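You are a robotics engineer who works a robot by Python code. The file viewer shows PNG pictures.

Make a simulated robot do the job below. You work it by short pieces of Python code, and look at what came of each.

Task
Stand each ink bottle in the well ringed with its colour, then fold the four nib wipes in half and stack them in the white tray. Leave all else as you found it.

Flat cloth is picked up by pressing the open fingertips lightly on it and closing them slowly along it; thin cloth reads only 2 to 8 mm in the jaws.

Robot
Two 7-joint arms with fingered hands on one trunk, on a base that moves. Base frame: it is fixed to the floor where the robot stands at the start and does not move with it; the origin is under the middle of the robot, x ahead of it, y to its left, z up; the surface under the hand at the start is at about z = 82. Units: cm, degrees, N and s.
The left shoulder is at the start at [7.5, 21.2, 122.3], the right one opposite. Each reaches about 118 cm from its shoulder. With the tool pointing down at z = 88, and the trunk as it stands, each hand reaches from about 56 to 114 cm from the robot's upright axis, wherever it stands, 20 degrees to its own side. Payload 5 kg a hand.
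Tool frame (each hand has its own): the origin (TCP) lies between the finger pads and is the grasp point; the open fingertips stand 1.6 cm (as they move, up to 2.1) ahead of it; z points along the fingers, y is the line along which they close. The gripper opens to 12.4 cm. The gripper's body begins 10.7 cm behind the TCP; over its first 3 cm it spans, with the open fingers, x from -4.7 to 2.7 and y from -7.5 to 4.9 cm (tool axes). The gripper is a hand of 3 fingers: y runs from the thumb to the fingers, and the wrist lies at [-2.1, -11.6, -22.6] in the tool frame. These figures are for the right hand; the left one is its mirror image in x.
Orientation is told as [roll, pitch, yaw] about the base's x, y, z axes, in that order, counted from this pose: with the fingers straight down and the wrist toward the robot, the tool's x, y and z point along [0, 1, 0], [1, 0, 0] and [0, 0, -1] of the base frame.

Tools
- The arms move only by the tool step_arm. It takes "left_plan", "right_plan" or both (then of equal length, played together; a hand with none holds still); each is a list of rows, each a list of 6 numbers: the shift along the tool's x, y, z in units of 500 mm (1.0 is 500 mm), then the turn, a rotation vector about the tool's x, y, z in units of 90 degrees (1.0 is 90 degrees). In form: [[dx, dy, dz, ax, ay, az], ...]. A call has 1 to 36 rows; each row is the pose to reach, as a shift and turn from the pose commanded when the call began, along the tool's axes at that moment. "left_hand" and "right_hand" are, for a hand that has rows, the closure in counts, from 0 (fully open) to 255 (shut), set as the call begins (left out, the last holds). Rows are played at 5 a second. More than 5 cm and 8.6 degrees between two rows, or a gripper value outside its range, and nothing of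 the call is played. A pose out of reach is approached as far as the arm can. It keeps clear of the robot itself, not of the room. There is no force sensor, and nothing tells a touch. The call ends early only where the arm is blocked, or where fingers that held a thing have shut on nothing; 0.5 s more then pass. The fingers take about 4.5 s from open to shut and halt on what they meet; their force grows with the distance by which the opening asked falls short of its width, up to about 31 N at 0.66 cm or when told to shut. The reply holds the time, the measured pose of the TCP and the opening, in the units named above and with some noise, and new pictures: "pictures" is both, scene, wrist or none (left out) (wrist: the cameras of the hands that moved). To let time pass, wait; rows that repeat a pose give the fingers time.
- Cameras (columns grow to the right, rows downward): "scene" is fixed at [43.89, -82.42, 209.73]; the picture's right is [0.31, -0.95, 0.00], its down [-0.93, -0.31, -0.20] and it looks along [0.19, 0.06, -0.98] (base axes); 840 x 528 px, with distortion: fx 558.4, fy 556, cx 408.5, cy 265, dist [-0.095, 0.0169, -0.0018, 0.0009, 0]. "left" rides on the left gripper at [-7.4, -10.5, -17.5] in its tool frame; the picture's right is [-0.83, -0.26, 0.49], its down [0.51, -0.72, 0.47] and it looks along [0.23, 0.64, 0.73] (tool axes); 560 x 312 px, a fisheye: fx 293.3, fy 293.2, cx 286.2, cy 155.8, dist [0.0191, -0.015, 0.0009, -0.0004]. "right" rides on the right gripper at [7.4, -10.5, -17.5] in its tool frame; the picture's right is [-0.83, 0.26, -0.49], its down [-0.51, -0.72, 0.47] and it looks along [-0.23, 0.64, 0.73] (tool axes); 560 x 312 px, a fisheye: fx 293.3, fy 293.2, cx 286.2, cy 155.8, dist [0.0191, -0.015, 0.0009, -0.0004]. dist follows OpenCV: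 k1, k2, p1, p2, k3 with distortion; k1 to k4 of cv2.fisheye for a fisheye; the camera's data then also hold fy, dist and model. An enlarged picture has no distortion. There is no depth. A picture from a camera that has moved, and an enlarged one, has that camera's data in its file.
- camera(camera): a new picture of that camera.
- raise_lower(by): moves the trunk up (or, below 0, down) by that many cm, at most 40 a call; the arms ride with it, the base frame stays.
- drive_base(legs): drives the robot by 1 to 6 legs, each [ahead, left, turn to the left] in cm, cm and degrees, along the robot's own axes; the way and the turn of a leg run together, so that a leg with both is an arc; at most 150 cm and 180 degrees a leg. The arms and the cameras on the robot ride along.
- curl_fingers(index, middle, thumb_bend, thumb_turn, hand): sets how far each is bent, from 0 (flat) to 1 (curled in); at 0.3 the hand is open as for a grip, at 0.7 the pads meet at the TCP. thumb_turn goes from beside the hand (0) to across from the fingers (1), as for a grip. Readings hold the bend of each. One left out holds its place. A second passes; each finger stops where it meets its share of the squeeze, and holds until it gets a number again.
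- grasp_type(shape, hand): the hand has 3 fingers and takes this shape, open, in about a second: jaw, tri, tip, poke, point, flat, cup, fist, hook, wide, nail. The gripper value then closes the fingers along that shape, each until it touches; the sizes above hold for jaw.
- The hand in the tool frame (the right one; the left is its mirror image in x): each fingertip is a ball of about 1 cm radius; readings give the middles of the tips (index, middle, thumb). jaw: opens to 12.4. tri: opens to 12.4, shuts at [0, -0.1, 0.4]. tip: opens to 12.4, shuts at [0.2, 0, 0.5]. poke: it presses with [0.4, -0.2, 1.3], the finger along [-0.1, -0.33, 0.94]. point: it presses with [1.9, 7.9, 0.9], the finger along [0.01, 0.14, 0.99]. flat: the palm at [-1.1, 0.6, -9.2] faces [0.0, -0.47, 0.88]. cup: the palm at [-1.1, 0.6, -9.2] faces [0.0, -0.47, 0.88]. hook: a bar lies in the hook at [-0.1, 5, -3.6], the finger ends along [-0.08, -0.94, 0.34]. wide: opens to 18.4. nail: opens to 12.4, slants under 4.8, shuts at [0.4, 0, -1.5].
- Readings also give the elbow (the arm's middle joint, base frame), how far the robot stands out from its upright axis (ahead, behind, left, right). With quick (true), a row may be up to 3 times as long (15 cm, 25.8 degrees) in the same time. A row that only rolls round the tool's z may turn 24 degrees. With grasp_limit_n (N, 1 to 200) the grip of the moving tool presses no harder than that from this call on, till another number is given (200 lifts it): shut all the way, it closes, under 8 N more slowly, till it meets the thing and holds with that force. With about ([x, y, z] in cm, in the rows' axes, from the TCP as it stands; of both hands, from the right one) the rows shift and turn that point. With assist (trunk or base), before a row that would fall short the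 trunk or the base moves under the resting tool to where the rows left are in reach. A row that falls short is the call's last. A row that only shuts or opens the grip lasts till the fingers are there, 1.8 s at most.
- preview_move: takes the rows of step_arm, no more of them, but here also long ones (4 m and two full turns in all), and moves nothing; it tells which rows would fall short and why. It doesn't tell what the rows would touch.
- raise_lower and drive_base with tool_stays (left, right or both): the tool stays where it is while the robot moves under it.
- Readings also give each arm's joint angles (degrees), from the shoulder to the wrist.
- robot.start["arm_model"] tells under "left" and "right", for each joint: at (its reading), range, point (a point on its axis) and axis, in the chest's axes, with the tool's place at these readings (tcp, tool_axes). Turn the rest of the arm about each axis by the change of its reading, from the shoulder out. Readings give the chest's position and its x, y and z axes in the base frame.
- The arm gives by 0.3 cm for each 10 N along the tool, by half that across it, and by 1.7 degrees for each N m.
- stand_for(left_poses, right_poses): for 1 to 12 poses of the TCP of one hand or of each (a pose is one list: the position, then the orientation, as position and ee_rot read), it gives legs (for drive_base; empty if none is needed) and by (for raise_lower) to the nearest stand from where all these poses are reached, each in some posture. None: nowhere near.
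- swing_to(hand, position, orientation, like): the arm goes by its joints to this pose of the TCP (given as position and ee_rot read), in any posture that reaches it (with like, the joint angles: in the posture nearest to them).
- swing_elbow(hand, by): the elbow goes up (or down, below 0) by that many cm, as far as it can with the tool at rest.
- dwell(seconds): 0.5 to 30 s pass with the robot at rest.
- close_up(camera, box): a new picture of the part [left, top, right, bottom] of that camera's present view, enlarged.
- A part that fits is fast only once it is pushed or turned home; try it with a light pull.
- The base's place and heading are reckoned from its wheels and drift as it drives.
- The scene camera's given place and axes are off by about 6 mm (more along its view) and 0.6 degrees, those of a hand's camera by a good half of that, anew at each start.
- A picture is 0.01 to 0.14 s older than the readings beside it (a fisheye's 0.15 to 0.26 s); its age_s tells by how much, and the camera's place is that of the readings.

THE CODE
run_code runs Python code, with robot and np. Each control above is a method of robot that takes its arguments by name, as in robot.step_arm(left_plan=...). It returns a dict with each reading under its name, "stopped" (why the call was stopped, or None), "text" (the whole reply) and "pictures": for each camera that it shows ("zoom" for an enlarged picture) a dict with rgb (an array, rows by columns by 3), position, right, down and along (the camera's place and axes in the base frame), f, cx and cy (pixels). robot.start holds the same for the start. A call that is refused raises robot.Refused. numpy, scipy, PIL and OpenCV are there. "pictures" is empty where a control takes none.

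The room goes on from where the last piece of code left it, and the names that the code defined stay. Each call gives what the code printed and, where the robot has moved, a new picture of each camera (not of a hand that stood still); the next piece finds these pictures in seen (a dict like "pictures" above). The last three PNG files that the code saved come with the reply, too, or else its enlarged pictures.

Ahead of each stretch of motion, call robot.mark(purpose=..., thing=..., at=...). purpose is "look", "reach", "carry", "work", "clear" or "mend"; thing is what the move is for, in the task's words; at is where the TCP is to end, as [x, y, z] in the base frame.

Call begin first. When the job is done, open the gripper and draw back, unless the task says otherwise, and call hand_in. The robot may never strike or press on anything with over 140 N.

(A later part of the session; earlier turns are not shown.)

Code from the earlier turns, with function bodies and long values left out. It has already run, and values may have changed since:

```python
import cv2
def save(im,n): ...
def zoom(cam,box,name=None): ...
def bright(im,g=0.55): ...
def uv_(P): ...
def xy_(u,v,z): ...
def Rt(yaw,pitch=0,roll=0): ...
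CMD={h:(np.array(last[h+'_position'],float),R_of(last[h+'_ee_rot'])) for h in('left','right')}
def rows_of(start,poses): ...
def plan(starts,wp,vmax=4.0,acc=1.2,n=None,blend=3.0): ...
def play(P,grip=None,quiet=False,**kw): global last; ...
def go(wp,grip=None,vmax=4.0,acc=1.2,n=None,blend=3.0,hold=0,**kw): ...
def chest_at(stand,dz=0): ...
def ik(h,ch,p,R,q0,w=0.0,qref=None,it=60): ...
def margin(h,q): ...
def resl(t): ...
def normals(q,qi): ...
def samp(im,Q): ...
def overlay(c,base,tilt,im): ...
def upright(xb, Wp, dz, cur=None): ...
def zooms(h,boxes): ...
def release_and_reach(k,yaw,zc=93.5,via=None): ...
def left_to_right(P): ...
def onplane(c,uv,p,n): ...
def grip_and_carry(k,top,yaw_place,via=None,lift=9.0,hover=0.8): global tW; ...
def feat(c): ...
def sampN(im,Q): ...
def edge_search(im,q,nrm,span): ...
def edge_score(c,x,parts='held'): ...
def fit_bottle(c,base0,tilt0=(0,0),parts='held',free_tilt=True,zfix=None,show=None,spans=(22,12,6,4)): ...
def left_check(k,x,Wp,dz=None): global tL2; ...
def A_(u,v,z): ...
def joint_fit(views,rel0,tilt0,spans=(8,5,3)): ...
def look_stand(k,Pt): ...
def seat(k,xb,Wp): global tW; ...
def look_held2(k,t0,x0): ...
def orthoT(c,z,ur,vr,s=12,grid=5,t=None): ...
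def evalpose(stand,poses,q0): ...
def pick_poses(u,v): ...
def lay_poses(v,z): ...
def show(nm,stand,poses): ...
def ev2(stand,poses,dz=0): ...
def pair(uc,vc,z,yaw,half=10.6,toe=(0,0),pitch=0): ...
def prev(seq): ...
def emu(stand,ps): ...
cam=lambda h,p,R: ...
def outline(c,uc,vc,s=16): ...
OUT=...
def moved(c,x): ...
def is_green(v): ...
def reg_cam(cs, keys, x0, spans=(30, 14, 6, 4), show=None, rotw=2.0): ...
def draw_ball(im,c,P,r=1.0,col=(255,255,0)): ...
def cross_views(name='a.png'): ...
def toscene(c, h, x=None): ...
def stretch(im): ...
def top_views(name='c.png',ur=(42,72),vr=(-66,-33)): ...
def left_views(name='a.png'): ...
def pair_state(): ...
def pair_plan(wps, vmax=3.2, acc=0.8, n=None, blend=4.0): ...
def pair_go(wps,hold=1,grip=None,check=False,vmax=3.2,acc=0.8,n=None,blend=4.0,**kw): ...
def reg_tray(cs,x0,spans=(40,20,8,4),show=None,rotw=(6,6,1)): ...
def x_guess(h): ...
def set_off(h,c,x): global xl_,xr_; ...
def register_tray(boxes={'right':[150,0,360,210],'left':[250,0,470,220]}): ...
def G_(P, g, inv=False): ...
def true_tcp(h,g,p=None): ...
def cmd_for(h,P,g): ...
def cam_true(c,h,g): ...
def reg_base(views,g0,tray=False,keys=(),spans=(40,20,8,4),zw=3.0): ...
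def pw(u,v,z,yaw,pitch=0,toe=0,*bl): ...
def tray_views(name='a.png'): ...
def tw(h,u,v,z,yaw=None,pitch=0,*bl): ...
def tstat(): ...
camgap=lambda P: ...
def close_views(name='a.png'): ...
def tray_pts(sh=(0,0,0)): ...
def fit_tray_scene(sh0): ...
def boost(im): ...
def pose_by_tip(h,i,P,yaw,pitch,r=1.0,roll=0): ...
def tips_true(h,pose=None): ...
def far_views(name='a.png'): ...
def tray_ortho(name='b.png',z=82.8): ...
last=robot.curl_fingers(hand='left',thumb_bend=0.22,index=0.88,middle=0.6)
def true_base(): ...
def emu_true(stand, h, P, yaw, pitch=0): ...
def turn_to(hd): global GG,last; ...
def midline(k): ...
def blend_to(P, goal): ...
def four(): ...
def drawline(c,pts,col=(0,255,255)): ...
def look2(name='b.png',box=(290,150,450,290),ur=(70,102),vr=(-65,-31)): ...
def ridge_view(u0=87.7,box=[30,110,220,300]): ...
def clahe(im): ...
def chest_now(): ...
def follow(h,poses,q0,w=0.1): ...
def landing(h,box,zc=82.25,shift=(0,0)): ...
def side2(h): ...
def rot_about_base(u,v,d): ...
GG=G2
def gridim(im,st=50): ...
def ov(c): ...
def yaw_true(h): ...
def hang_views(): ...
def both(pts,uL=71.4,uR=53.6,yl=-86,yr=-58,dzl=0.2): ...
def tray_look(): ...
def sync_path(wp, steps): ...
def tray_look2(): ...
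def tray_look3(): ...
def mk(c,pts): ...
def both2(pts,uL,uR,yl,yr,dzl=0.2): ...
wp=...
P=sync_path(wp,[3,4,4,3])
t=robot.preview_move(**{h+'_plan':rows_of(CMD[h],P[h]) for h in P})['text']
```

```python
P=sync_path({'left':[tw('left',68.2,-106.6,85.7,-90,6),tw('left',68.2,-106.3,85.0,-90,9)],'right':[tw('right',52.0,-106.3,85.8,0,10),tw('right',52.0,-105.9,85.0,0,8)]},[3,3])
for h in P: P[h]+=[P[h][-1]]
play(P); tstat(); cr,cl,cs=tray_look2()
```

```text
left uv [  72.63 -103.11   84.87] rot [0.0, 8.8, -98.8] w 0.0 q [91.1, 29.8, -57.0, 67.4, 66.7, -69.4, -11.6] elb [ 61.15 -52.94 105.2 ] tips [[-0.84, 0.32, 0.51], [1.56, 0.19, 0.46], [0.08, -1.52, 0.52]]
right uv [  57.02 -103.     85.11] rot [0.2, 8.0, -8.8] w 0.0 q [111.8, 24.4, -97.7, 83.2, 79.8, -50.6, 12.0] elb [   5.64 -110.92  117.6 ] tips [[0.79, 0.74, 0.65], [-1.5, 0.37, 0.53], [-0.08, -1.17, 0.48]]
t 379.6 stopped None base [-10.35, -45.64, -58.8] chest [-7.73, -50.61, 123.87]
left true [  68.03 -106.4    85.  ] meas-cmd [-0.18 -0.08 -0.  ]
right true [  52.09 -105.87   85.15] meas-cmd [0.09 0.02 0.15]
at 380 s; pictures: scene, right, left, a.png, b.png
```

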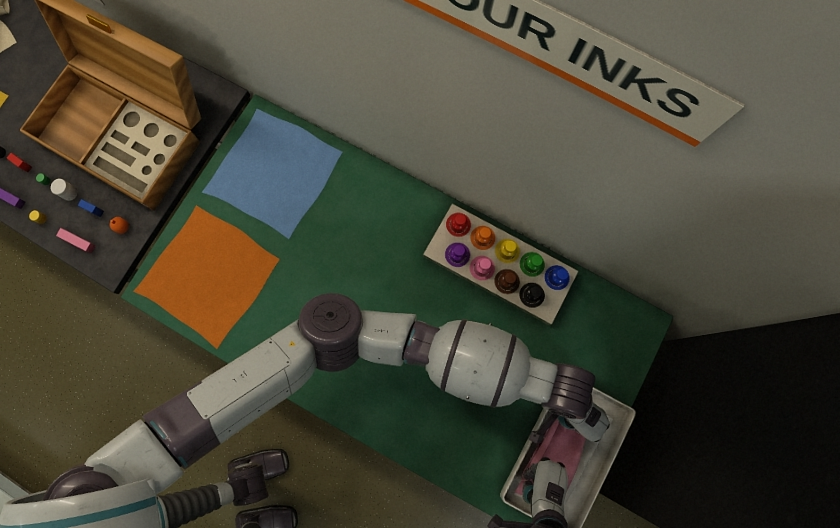

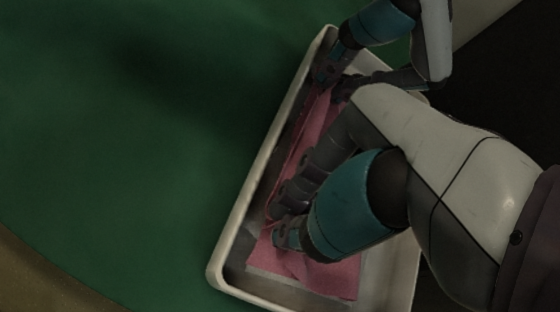

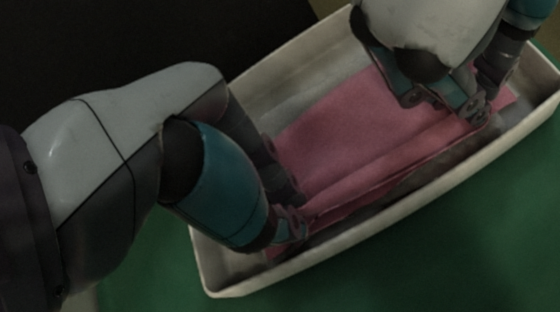

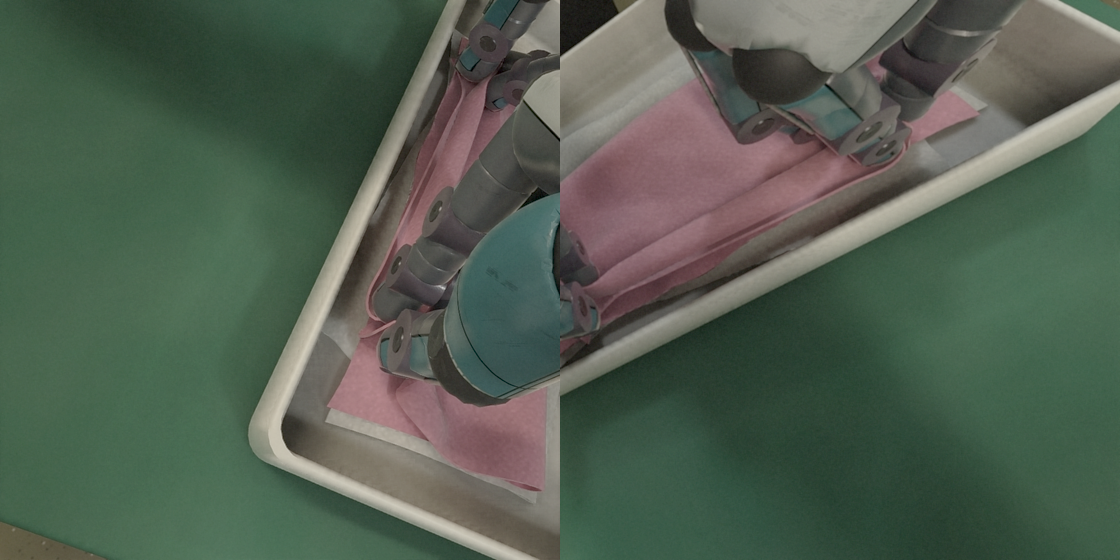

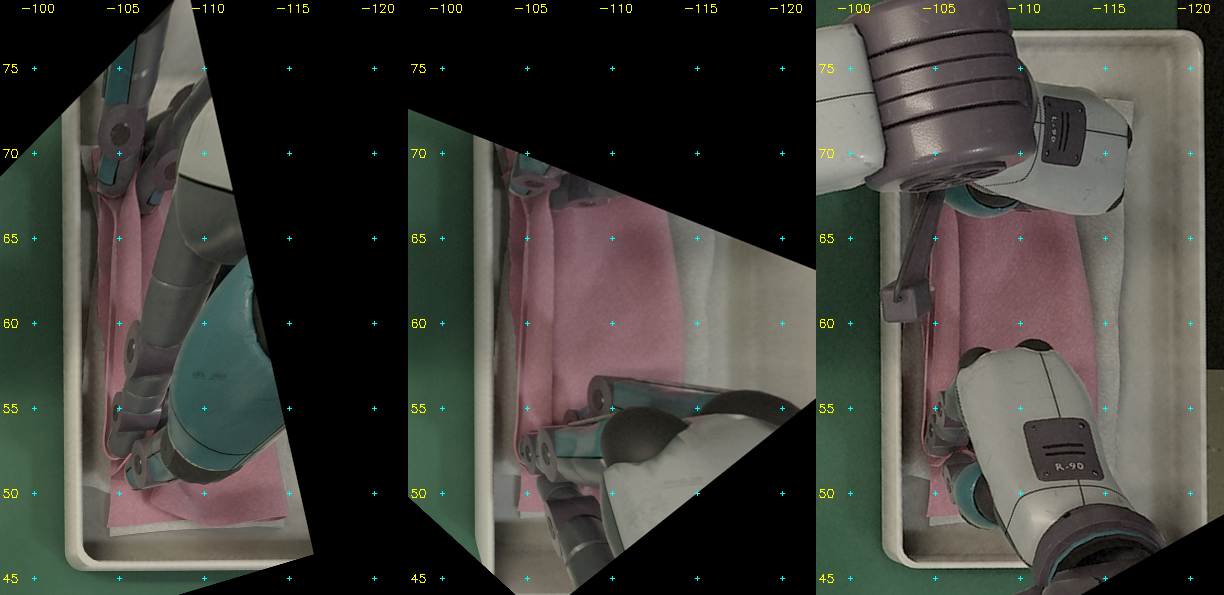

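```python
wp={'left':[tw('left',68.2,-110.0,89.5,-90,3),tw('left',68.3,-116.4,93.3,-90),tw('left',68.0,-113.2,90.3,-90),tw('left',67.8,-110.0,87.4,-90),tw('left',67.7,-108.2,85.1,-90)],
    'right':[tw('right',52.1,-110.0,89.5,-3,8),tw('right',52.3,-116.6,93.3,-8,5),tw('right',52.0,-113.3,90.3,-5,7),tw('right',51.7,-110.1,87.4,-2,9),tw('right',51.6,-108.2,85.2,0,9)]}
P=sync_path(wp,[4,5,4,4,4])
for h in P: P[h]+=[P[h][-1]]
t=robot.preview_move(**{h+'_plan':rows_of(CMD[h],P[h]) for h in P})['text']; print(len(P['left']),camgap(P),t[:100])
if 'fall short' not in t:
    robot.mark(purpose='mend',thing='pink nib wipe',at=list(map(float,P['right'][-1][0])))
    play(P); tstat(); cr,cl,cs=tray_look2()
```

```text
22 16.116600490106144 every row is in reach
left fingertips at the last pose, as now bent (base frame): [[49.7, -117.2, 84
left uv [  72.22 -105.03   84.94] rot [0.0, 0.1, -98.5] w 0.0 q [87.7, 30.9, -54.1, 70.5, 66.3, -61.6, -11.7] elb [ 60.81 -51.25 103.29] tips [[-0.84, 0.32, 0.51], [1.56, 0.19, 0.46], [0.08, -1.52, 0.52]]
right uv [  56.67 -105.31   85.23] rot [-0.2, 8.9, -8.9] w 0.0 q [111.9, 24.7, -97.5, 80.7, 82.0, -51.4, 8.4] elb [   5.45 -110.97  117.82] tips [[0.79, 0.74, 0.65], [-1.5, 0.37, 0.53], [-0.08, -1.17, 0.48]]
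t 384.2 stopped None base [-10.35, -45.63, -58.8] chest [-7.75, -50.61, 123.89]
left true [  67.53 -108.31   85.07] meas-cmd [-0.19 -0.08 -0.03]
right true [  51.63 -108.16   85.27] meas-cmd [0.04 0.03 0.07]
at 384 s; pictures: scene, right, left, a.png, b.png
```

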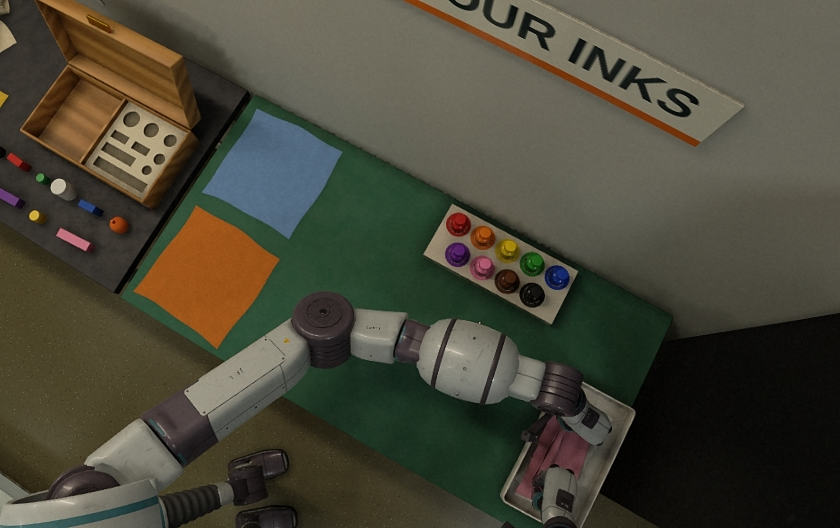

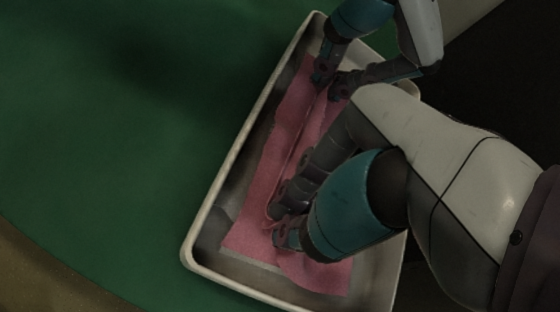

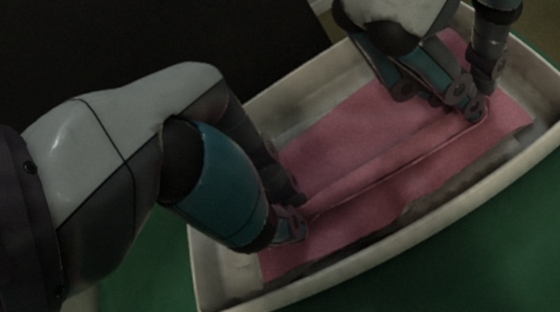

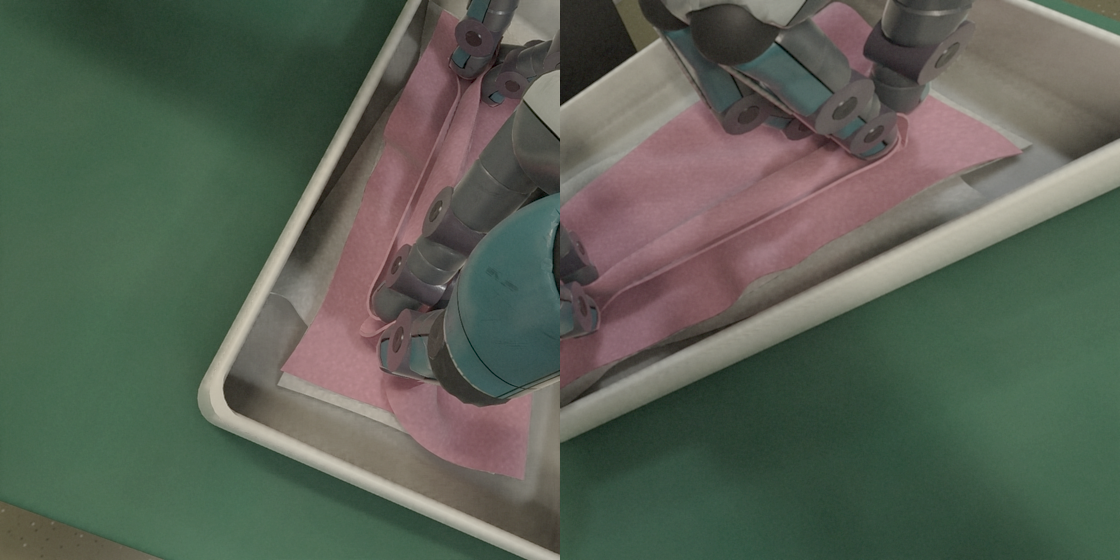

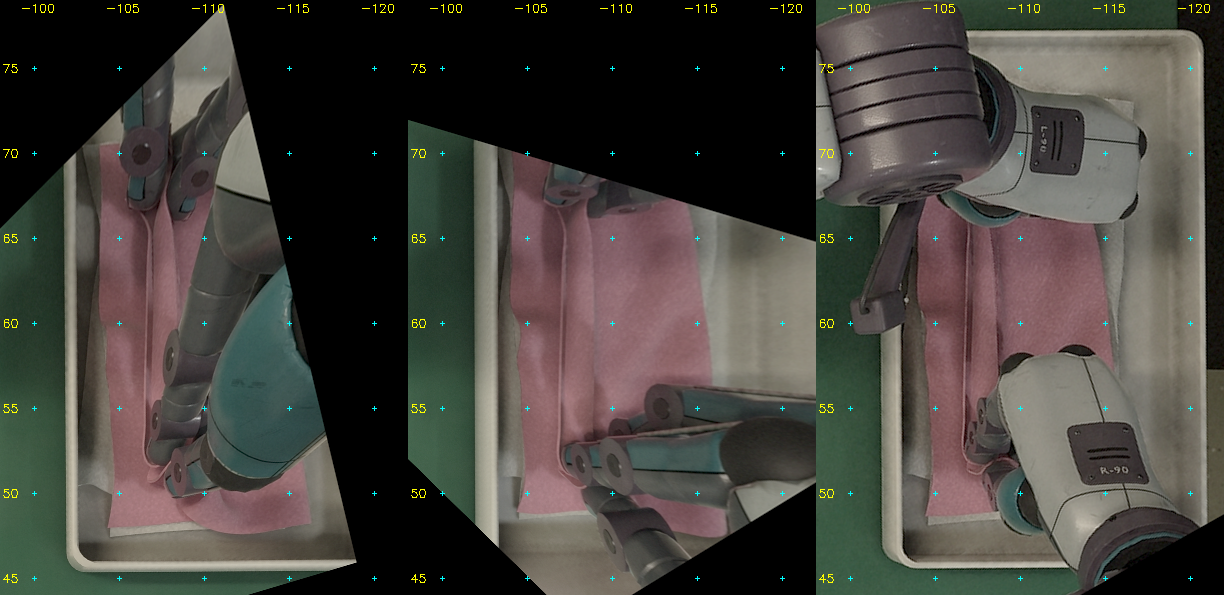

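```python
robot.mark(purpose='clear',thing='pink nib wipe',at=list(map(float,tw('right',51.6,-108.2,96,-30)[0])))
Pq=plan(CMD,{'left':[tw('left',67.7,-108.0,89,-90),tw('left',71,-108,96,-90)],'right':[tw('right',51.6,-108.2,89,0,9),tw('right',51.6,-108.2,96,-35,0)]},vmax=2.4,acc=0.45,blend=2)
P={h:[CMD[h]]+Pq[h]+[Pq[h][-1]] for h in Pq}
play(P,{'left':195,'right':195}); tstat(); cr,cl,cs=tray_look3()
```

```text
left uv [  75.6  -104.61   95.93] rot [0.1, 0.1, -98.5] w 2.99 q [95.3, 31.7, -52.2, 68.8, 70.1, -69.1, -13.3] elb [ 62.66 -52.31 108.7 ] tips [[-0.79, 2.44, 0.55], [1.61, 2.42, 0.44], [0.0, -2.64, 0.32]]
right uv [  56.62 -105.28   96.02] rot [0.0, 0.1, -43.7] w 3.01 q [120.2, 27.7, -98.2, 95.1, 59.1, -62.0, 62.2] elb [   3.24 -112.09  124.11] tips [[0.73, 2.41, 0.5], [-1.51, 2.48, 0.35], [0.02, -2.59, 0.47]]
t 388.9 stopped None base [-10.35, -45.63, -58.8] chest [-7.74, -50.59, 123.86]
left true [  70.92 -108.04   96.06] meas-cmd [-0.08 -0.03  0.06]
right true [  51.58 -108.13   96.06] meas-cmd [-0.01  0.07  0.06]
at 389 s; pictures: scene, right, left, a.png, b.png
```

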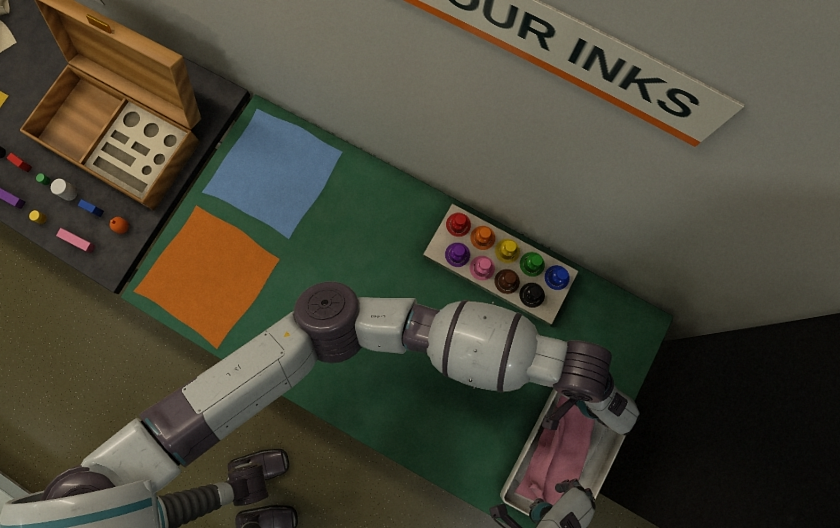

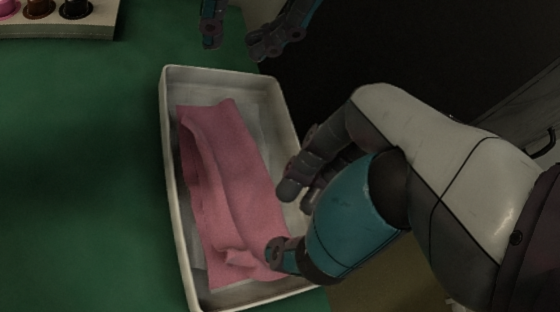

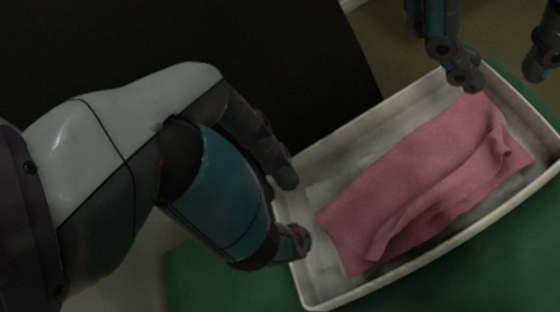

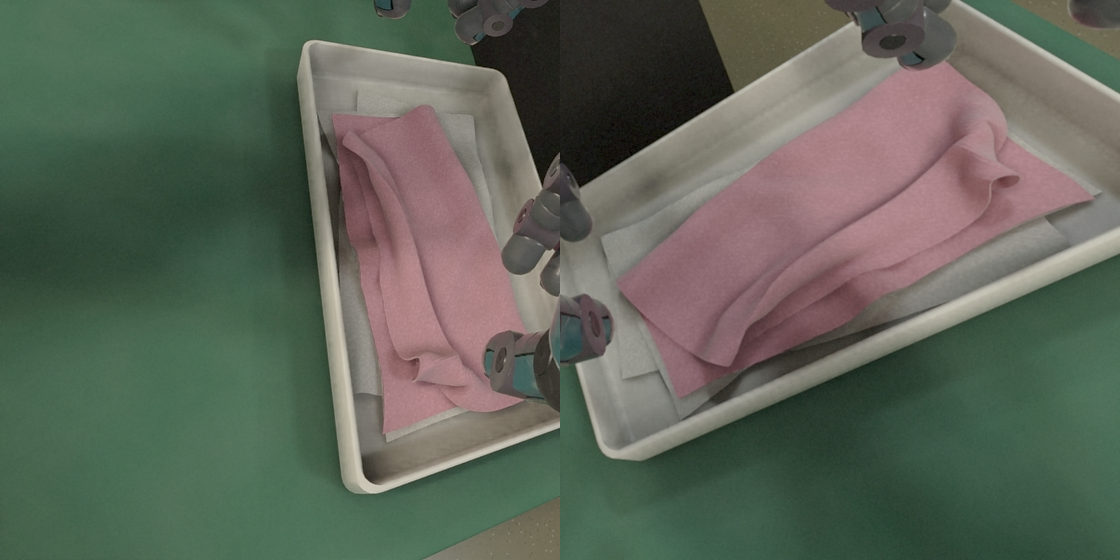

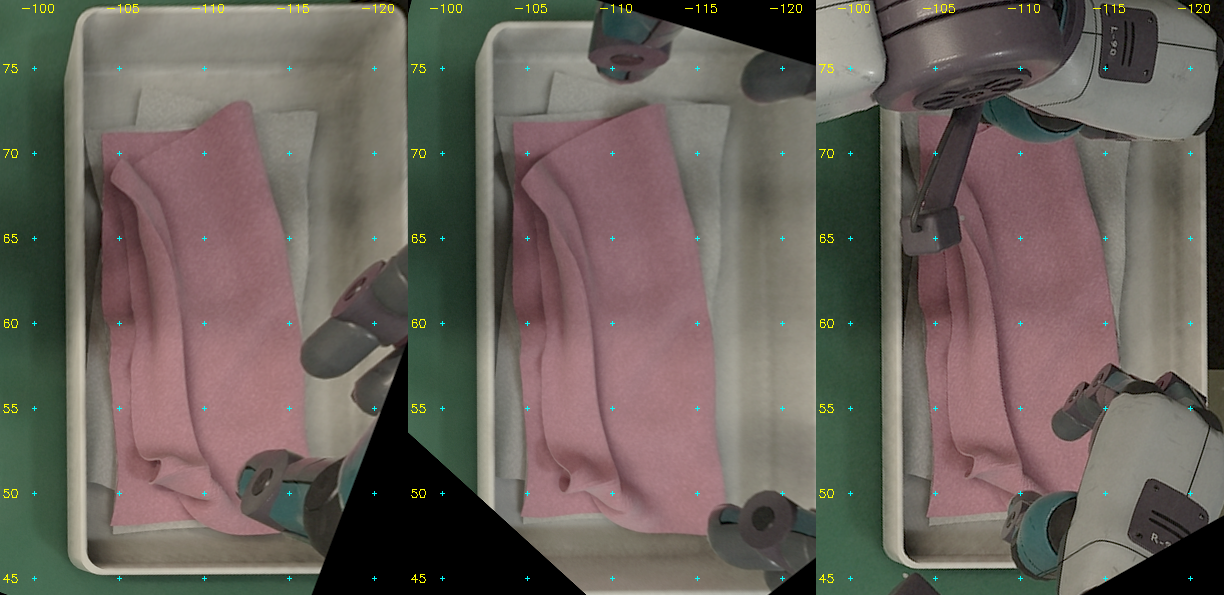

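```python
cr=cam_true(zooms('right',[[160,85,250,175]])[0],'right',GG); cl=cam_true(zooms('left',[[325,195,425,295]])[0],'left',GG)
cr2=cam_true(zooms('right',[[195,210,285,300]])[0],'right',GG); cl2=cam_true(zooms('left',[[455,105,545,195]])[0],'left',GG)
save(np.vstack([np.hstack([gridim(clahe(cr['rgb'])),gridim(clahe(cl['rgb']))]),np.hstack([gridim(clahe(cr2['rgb'])),gridim(clahe(cl2['rgb']))])]),'a.png')
```

```text
at 389 s; pictures: a.png
```

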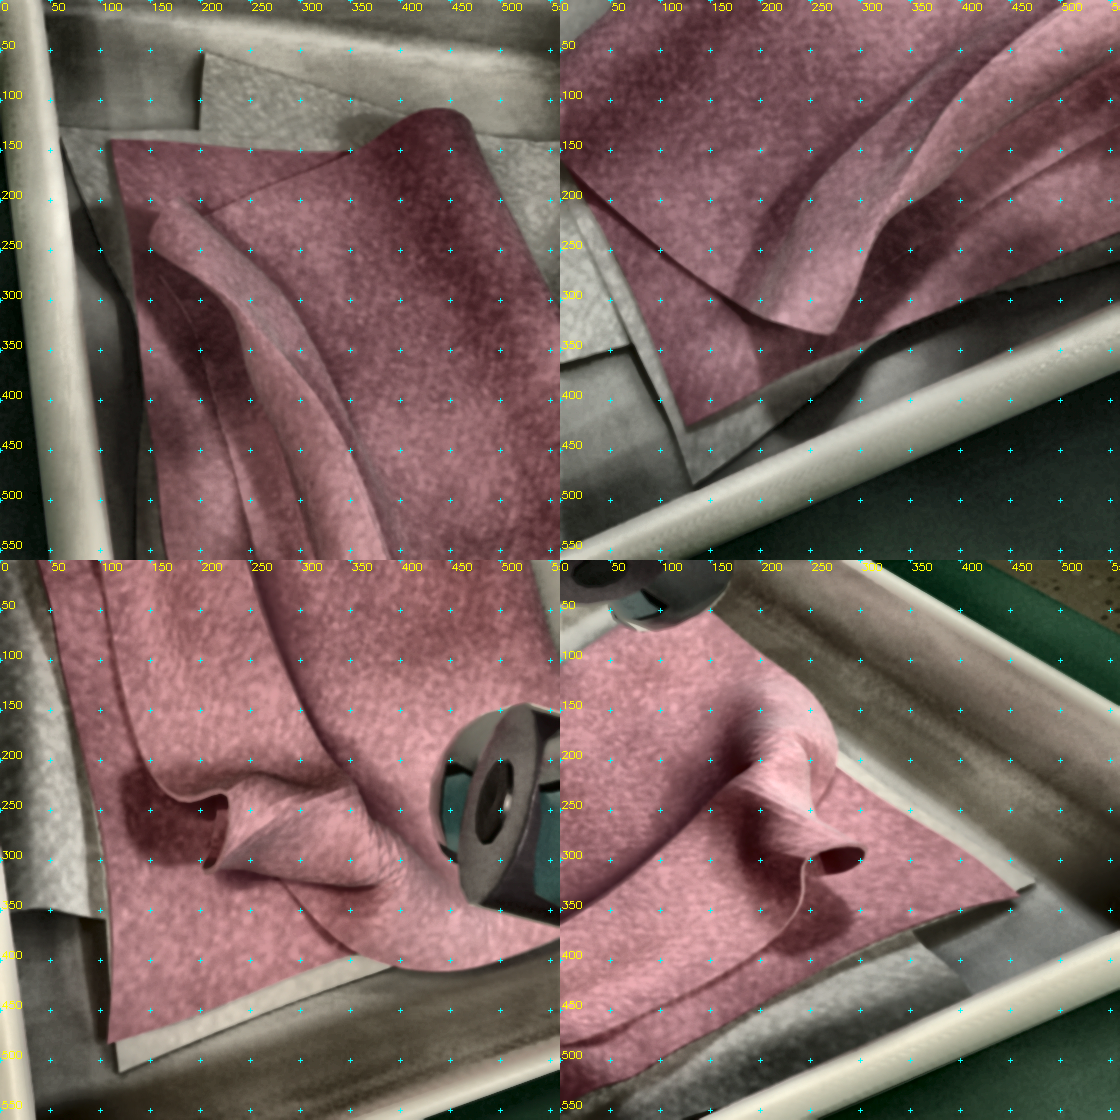

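```python
cs=zoom('scene',[120,190,300,360]); A=orthoT(cs,82.2,(40,73),(-36,-3),18)
for p in OUT['orange'][0]:
    q=uv_(p); cv2.circle(A,(int((-3-q[1])*18),int((73-q[0])*18)),1,(0,255,255),-1)
cs2=zoom('scene',[185,95,360,250]); B=orthoT(cs2,82.2,(69,102),(-36,-3),18)
for p in OUT['blue'][0]:
    q=uv_(p); cv2.circle(B,(int((-3-q[1])*18),int((102-q[0])*18)),1,(255,0,0),-1)
save(np.hstack([bright(A,.8),bright(B,.8)]),'a.png')
(bu,bv),hd=true_base(); print(bu,bv,hd)
qn={h:np.array(last[h+'_joint angles']) for h in ('left','right')}
for nm,u in (('orange',56.2),('blue',86.1)):
    for H in (0,8,16,24):
        chT=chest_at((bu,bv,H)); s=''
        for h,v in (('left',-9.5),('right',-29.7)):
            q=qn[h]
            for z in (96,83.6): q,e,pts=ik(h,chT,xy_(u,v,z),Rt(-2),q,it=80)
            s+=f' | {h[0]} {q.round().astype(int)} e{e:.1f} m{margin(h,q):.0f} elb{uv_(pts[3]).round().astype(int)}'
        print(nm,H,s)
```

```text
-3.4004617729183444 -46.877953728068256 -50.23447354170945
orange 0  | l [ 60  81 -50 127  43 -55  54] e0.0 m17 elb[ 11  21 115] | r [ 113   11 -105  113   43  -89  110] e0.0 m26 elb[ 51 -74 117]
orange 8  | l [ 65  67 -51 124  43 -63  46] e0.0 m20 elb[  9  20 107] | r [ 113   20 -106  117   42  -91  113] e0.0 m24 elb[ 54 -73 117]
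orange 16  | l [ 71  56 -54 120  43 -68  40] e0.0 m24 elb[  8  18 102] | r [ 113   29 -106  122   42  -93  116] e0.0 m22 elb[ 57 -73 117]
orange 24  | l [ 76  45 -58 116  43 -70  35] e0.0 m28 elb[ 7 16 99] | r [ 112   38 -106  126   41  -94  119] e0.0 m18 elb[ 59 -72 117]
blue 0  | l [ 82  48 -52  81  50 -61  25] e0.0 m54 elb[ 33   8 104] | r [ 112    4 -101   66   52  -64   78] e0.0 m27 elb[ 52 -68 116]
blue 8  | l [ 87  37 -55  75  49 -61  22] e0.0 m54 elb[ 32   6 103] | r [ 113   15 -102   74   50  -66   82] e0.0 m38 elb[ 55 -70 117]
blue 16  | l [ 90  25 -58  68  49 -61  18] e0.0 m48 elb[ 32   4 103] | r [ 113   27 -102   81   49  -68   85] e0.0 m45 elb[ 57 -71 118]
blue 24  | l [ 93  14 -61  60  49 -59  14] e0.0 m37 elb[ 31   1 104] | r [ 114   38 -103   87   48  -69   88] e0.0 m44 elb[ 59 -71 118]
at 389 s; pictures: a.png
```

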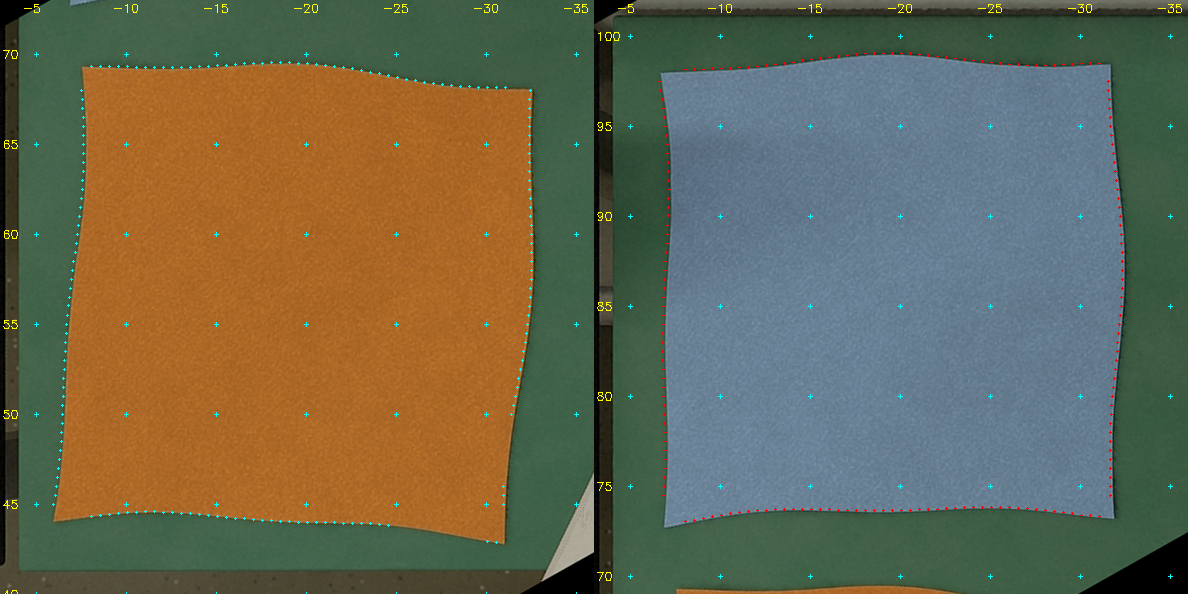

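```python
PICK={'left':(56.85,-9.75),'right':(55.65,-29.8)}; PY={'left':-4.3,'right':-2.3}; PP={'left':1.0,'right':0.8}
H=6; STAND=(bu-0.3,bv+0.1,H)
tgt={h:emu_true(STAND,h,xy_(*PICK[h],95),PY[h],PP[h]) for h in PICK}
P=plan(CMD,{h:[tgt[h]] for h in tgt},vmax=4,acc=1.0)
t=robot.preview_move(**{h+'_plan':rows_of(CMD[h],P[h]) for h in P})['text']; print(len(P['left']),camgap(P),t[:200],[uv_(tgt[h][0]) for h in tgt])
for h in P:
    o=follow if False else None
chT=(np.array(last['chest position']),np.array(last['chest axes']).T); ch=chT
for h in P:
    o=follow(h,P[h],np.array(last[h+'_joint angles'])); print(h,o[-1][0].round(),'elb',uv_(o[-1][2][3]))
if 'fall short' not in t:
    robot.mark(purpose='reach',thing='orange nib wipe',at=list(map(float,xy_(*PICK['right'],95))))
    play(P,{'left':156,'right':156})
    turn_to(H); tstat()
```

```text
14 5.274069108644123 every row is in reach
left fingertips at the last pose, as now bent (base frame): [[48.8, -87.3, 94.3], [51.0, -86.5, 94.3], [47.7, -82.4, 94.6]]
right fingertips at the last pose, as now bent (base f [array([ 64.28, -73.69,  94.83]), array([ 47.77, -84.31,  94.92])]
left [ 73.  71. -46. 126.  56. -70.  41.] elb [ 61.69 -19.19 111.77]
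right [119.  18. -98. 119.  53. -95. 110.] elb [  10.46 -108.96  123.49]
left uv [ 64.17 -73.71  94.88] rot [0.1, 0.9, -69.0] w 4.66 q [73.1, 70.7, -46.2, 126.1, 56.1, -70.6, 41.4] elb [ 61.69 -19.18 111.78] tips [[-0.8, 3.37, 0.49], [1.63, 3.4, 0.41], [0.07, -3.51, 0.27]]
right uv [ 47.77 -84.29  94.97] rot [0.2, 0.6, -66.8] w 4.7 q [118.9, 18.5, -97.9, 119.1, 52.7, -95.0, 109.4] elb [  10.38 -109.08  123.29] tips [[0.86, 3.43, 0.55], [-1.63, 3.39, 0.44], [0.0, -3.54, 0.46]]
t 392.1 stopped None base [-10.36, -45.63, -58.8] chest [-7.73, -50.61, 123.89]
left uv [ 59.32 -10.37  94.89] rot [0.1, 1.0, -15.8] w 4.66 q [73.1, 70.7, -46.2, 126.0, 56.2, -70.6, 41.3] elb [ 14.21  20.35 111.8 ] tips [[-0.8, 3.37, 0.49], [1.63, 3.4, 0.41], [0.07, -3.51, 0.27]]
right uv [ 57.91 -29.88  94.97] rot [0.2, 0.7, -14.2] w 4.7 q [118.9, 18.4, -97.8, 119.0, 52.8, -95.3, 109.8] elb [ 55.25 -74.59 123.21] tips [[0.86, 3.43, 0.55], [-1.63, 3.39, 0.44], [0.0, -3.54, 0.46]]
t 395.1 stopped None base [-10.79, -45.69, -5.8] chest [-5.02, -46.39, 123.88]
turned 55.40342220858074 [-0.43 -0.06 53.  ] guess (array([ -3.82, -47.02]), np.float64(5.203526458290548))
left true [ 57.32 -10.46  95.02] meas-cmd [0. 0. 0.]
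right true [ 55.88 -30.42  95.01] meas-cmd [0. 0. 0.]
at 395 s; pictures: scene, right, left
```

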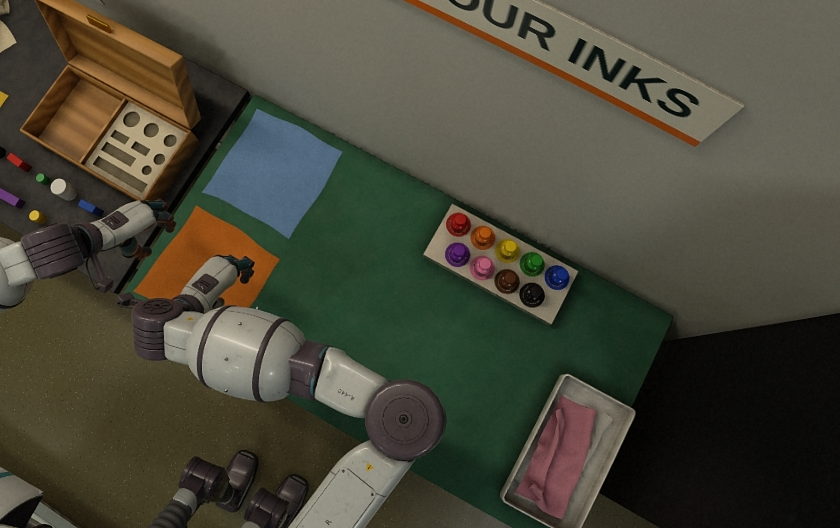

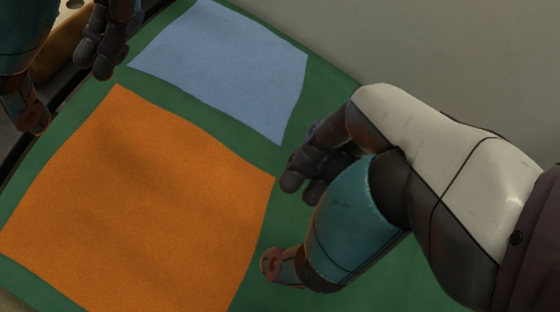

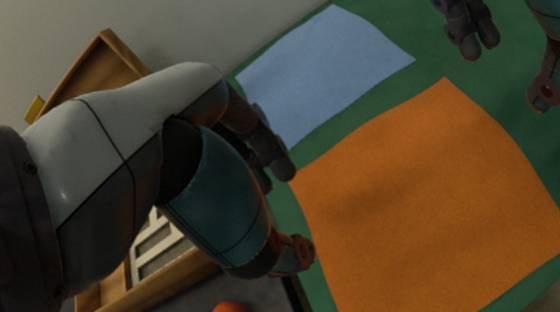

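```python
vw=[('right',zooms('right',[[0,0,312,312]])[0]),('left',zooms('left',[[248,0,560,312]])[0])]
G2=reg_base(vw,GG,keys=('orange','blue'))
cs=zoom('scene',[480,365,650,528]); save(bright(orthoT(cs,83.3,(44,79),(-122,-98),22),.65),'b.png')
```

```text
g [-1.83  0.68 -0.38  0.24] mean err 0.56 [356, 306] true L [ 57.62 -10.23  95.3 ] R [ 56.11 -30.19  95.29]
at 395 s; pictures: a.png, b.png
```

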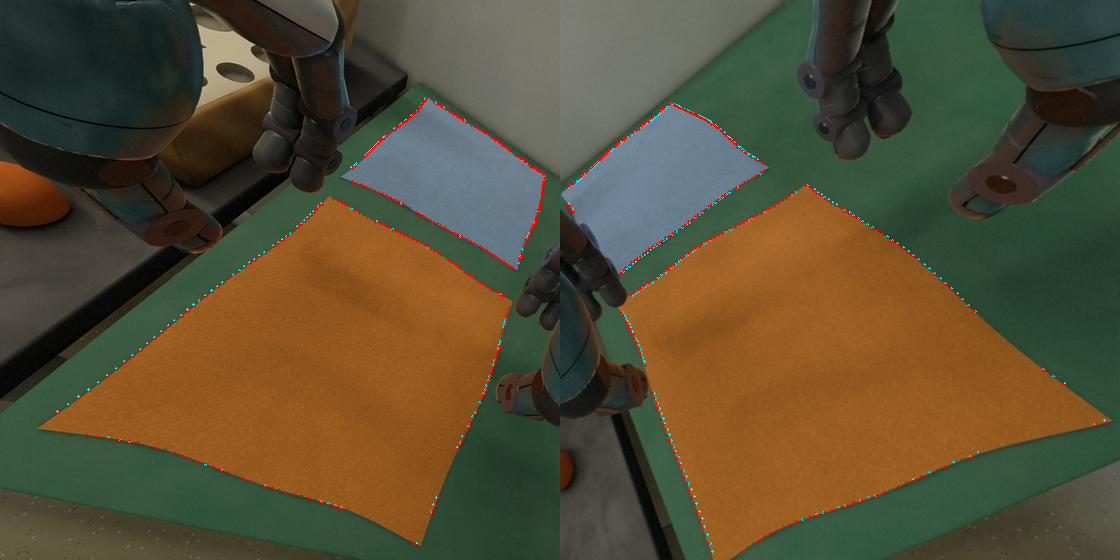

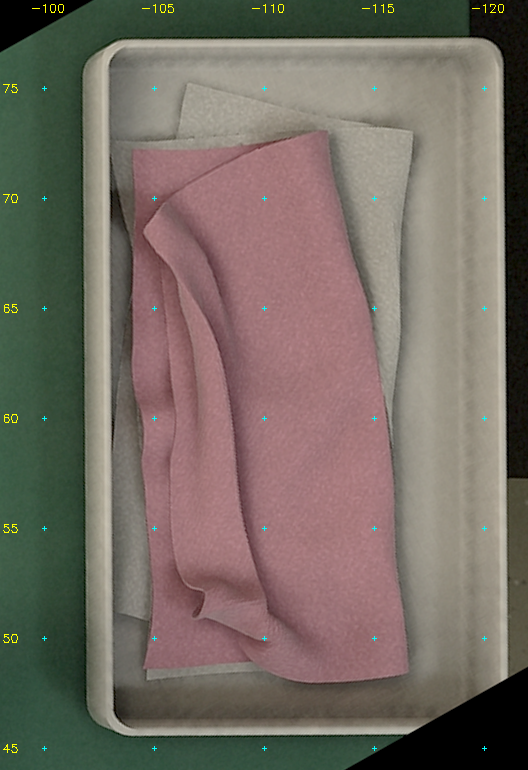

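```python
GG=G2; ZP={'left':83.72,'right':83.72}
def pickpose(dz=0): return {h:[tw(h,*PICK[h],ZP[h]+dz,PY[h],PP[h])] for h in PICK}
robot.mark(purpose='reach',thing='orange nib wipe',at=list(map(float,pickpose()['right'][0][0])))
P=plan(CMD,{h:[tw(h,*PICK[h],87,PY[h],PP[h]),pickpose()[h][0]] for h in PICK},vmax=2.2,acc=0.45,blend=2)
for h in P: P[h]+=[P[h][-1]]
play(P); tstat(); print(tips_true('left'),tips_true('right'))
four()
```

```text
left uv [58.56 -9.81 83.65] rot [0.2, 0.5, -15.2] w 4.7 q [62.9, 70.0, -49.7, 123.2, 44.6, -60.6, 44.5] elb [ 12.27  19.85 108.8 ] tips [[-0.8, 3.37, 0.49], [1.63, 3.3, 0.44], [0.07, -3.51, 0.27]]
right uv [ 57.41 -29.47  83.64] rot [0.2, 0.5, -13.1] w 4.75 q [111.3, 16.9, -105.2, 115.7, 42.2, -90.5, 112.3] elb [ 55.02 -73.41 116.58] tips [[0.86, 3.43, 0.55], [-1.63, 3.39, 0.44], [0.0, -3.54, 0.46]]
t 397.5 stopped None base [-10.79, -45.68, -5.8] chest [-5.16, -46.36, 123.88]
left true [56.86 -9.66 84.06] meas-cmd [0.02 0.08 0.34]
right true [ 55.62 -29.77  83.96] meas-cmd [-0.03  0.03  0.24]
[[ 60.15 -10.72  82.54]
 [ 60.27  -8.29  82.6 ]
 [ 53.36  -9.33  82.67]] [[ 59.07 -29.05  82.38]
 [ 58.93 -31.54  82.49]
 [ 52.07 -29.63  82.38]]
at 398 s; pictures: scene, right, left, a.png
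```

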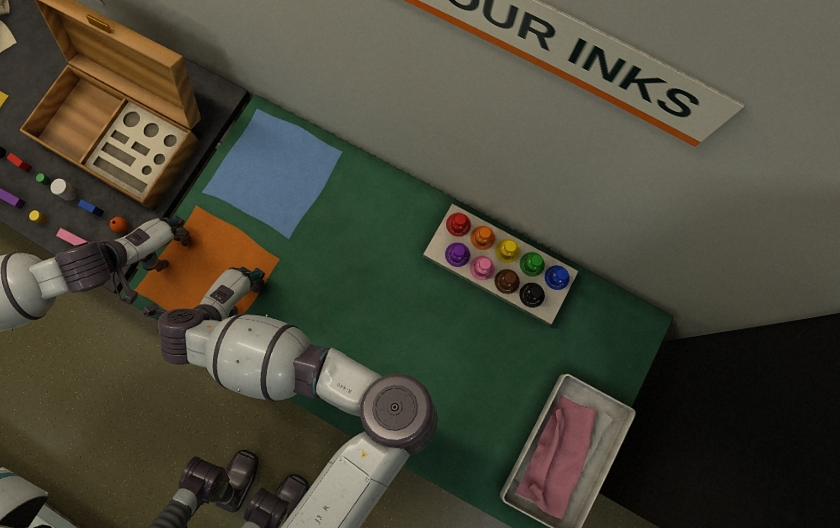

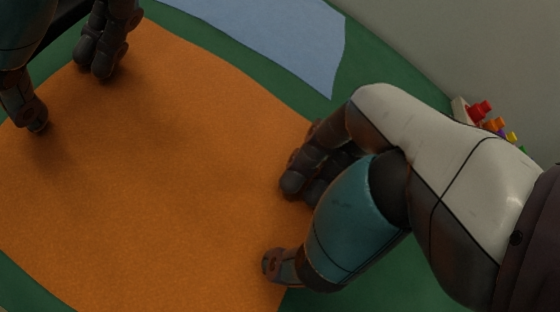

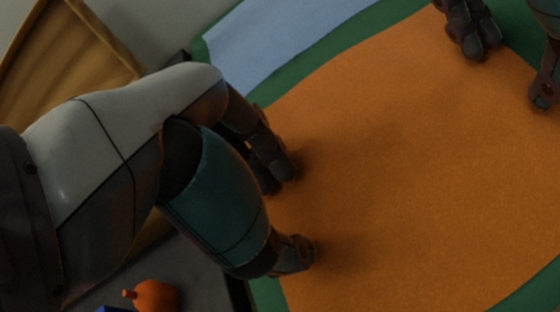

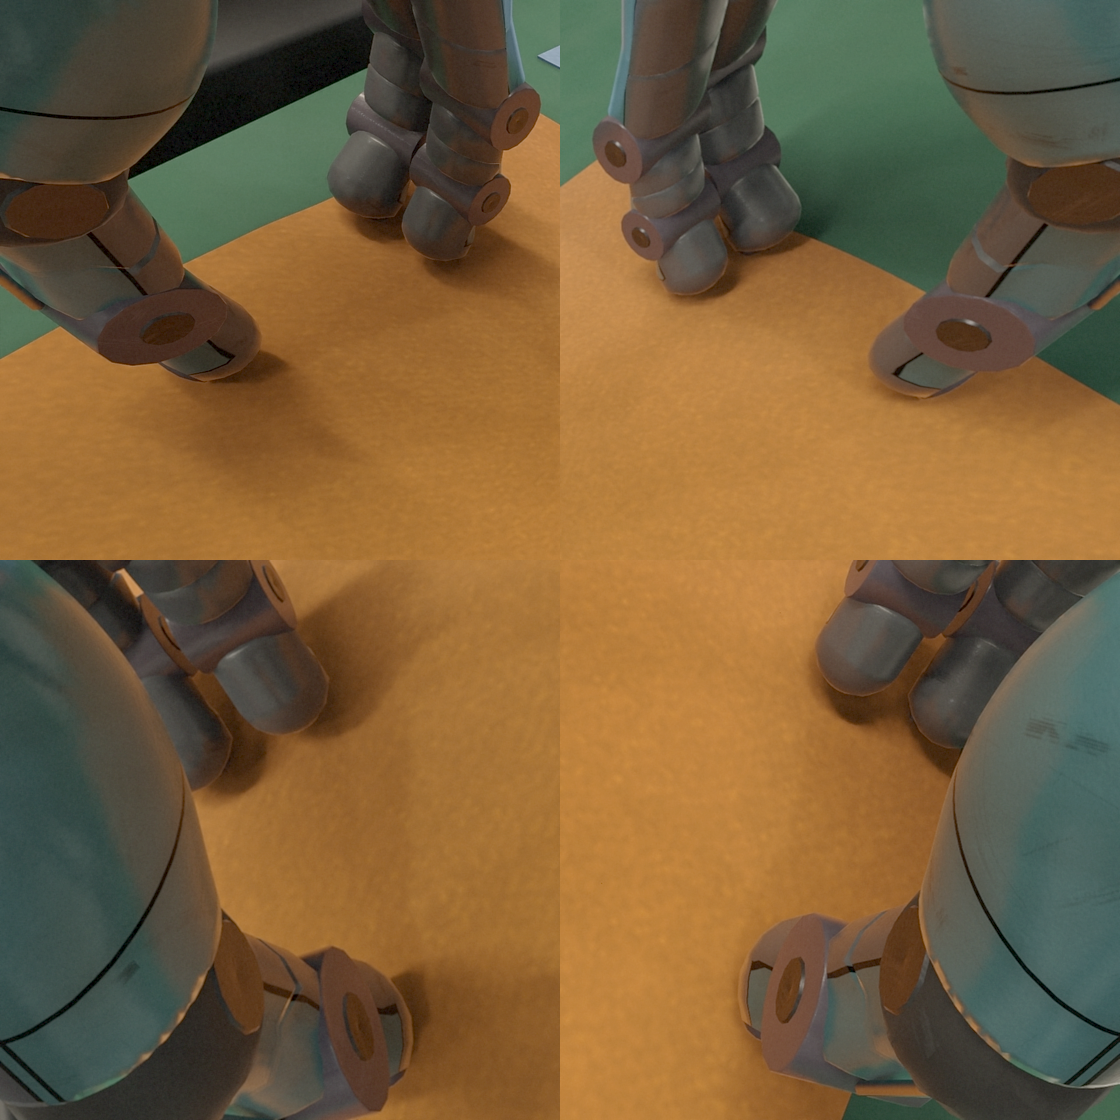

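```python
import time
ZP['left']=83.66; ZP['right']=83.57; PP['left']=0.7
robot.mark(purpose='work',thing='orange nib wipe',at=[float(x) for x in (CMD['left'][0]+CMD['right'][0])/2])
r=go(pickpose(),grip={'left':200,'right':200},n=1,hold=1,grasp_limit_n=22)
tstat()
for h in CMD: print(h,tips_true(h).round(2),np.round(last[h+'_fingertips'],2))
four(); look2(box=(120,190,300,360),ur=(40,73),vr=(-36,-3))
```

```text
left uv [58.67 -9.85 83.62] rot [0.1, 0.1, -15.3] w 3.58 q [62.8, 70.0, -49.7, 123.2, 44.2, -60.0, 44.6] elb [ 12.18  19.85 108.71] tips [[-0.76, 2.59, 0.53], [1.57, 3.23, 0.46], [0.05, -2.7, 0.33]]
right uv [ 57.48 -29.49  83.65] rot [0.3, 0.0, -13.2] w 3.72 q [111.3, 16.9, -105.3, 115.8, 41.6, -90.6, 112.6] elb [ 55.02 -73.41 116.51] tips [[0.83, 3.23, 0.44], [-1.63, 3.14, 0.49], [0.03, -2.62, 0.44]]
t 398.4 stopped None base [-10.79, -45.68, -5.8] chest [-5.17, -46.38, 123.86]
left true [56.97 -9.7  84.03] meas-cmd [0.12 0.02 0.37]
right true [ 55.69 -29.79  83.97] meas-cmd [0.04 0.   0.4 ]
left [[ 59.49 -10.66  82.5 ]
 [ 60.31  -8.39  82.57]
 [ 54.28  -9.44  82.56]] [[-0.76  2.59  0.53]
 [ 1.57  3.23  0.46]
 [ 0.05 -2.7   0.33]]
right [[ 58.95 -29.09  82.54]
 [ 58.76 -31.55  82.47]
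 [ 53.07 -29.65  82.38]] [[ 0.83  3.23  0.44]
 [-1.63  3.14  0.49]
 [ 0.03 -2.62  0.44]]
at 399 s; pictures: scene, right, left, a.png, b.png
```

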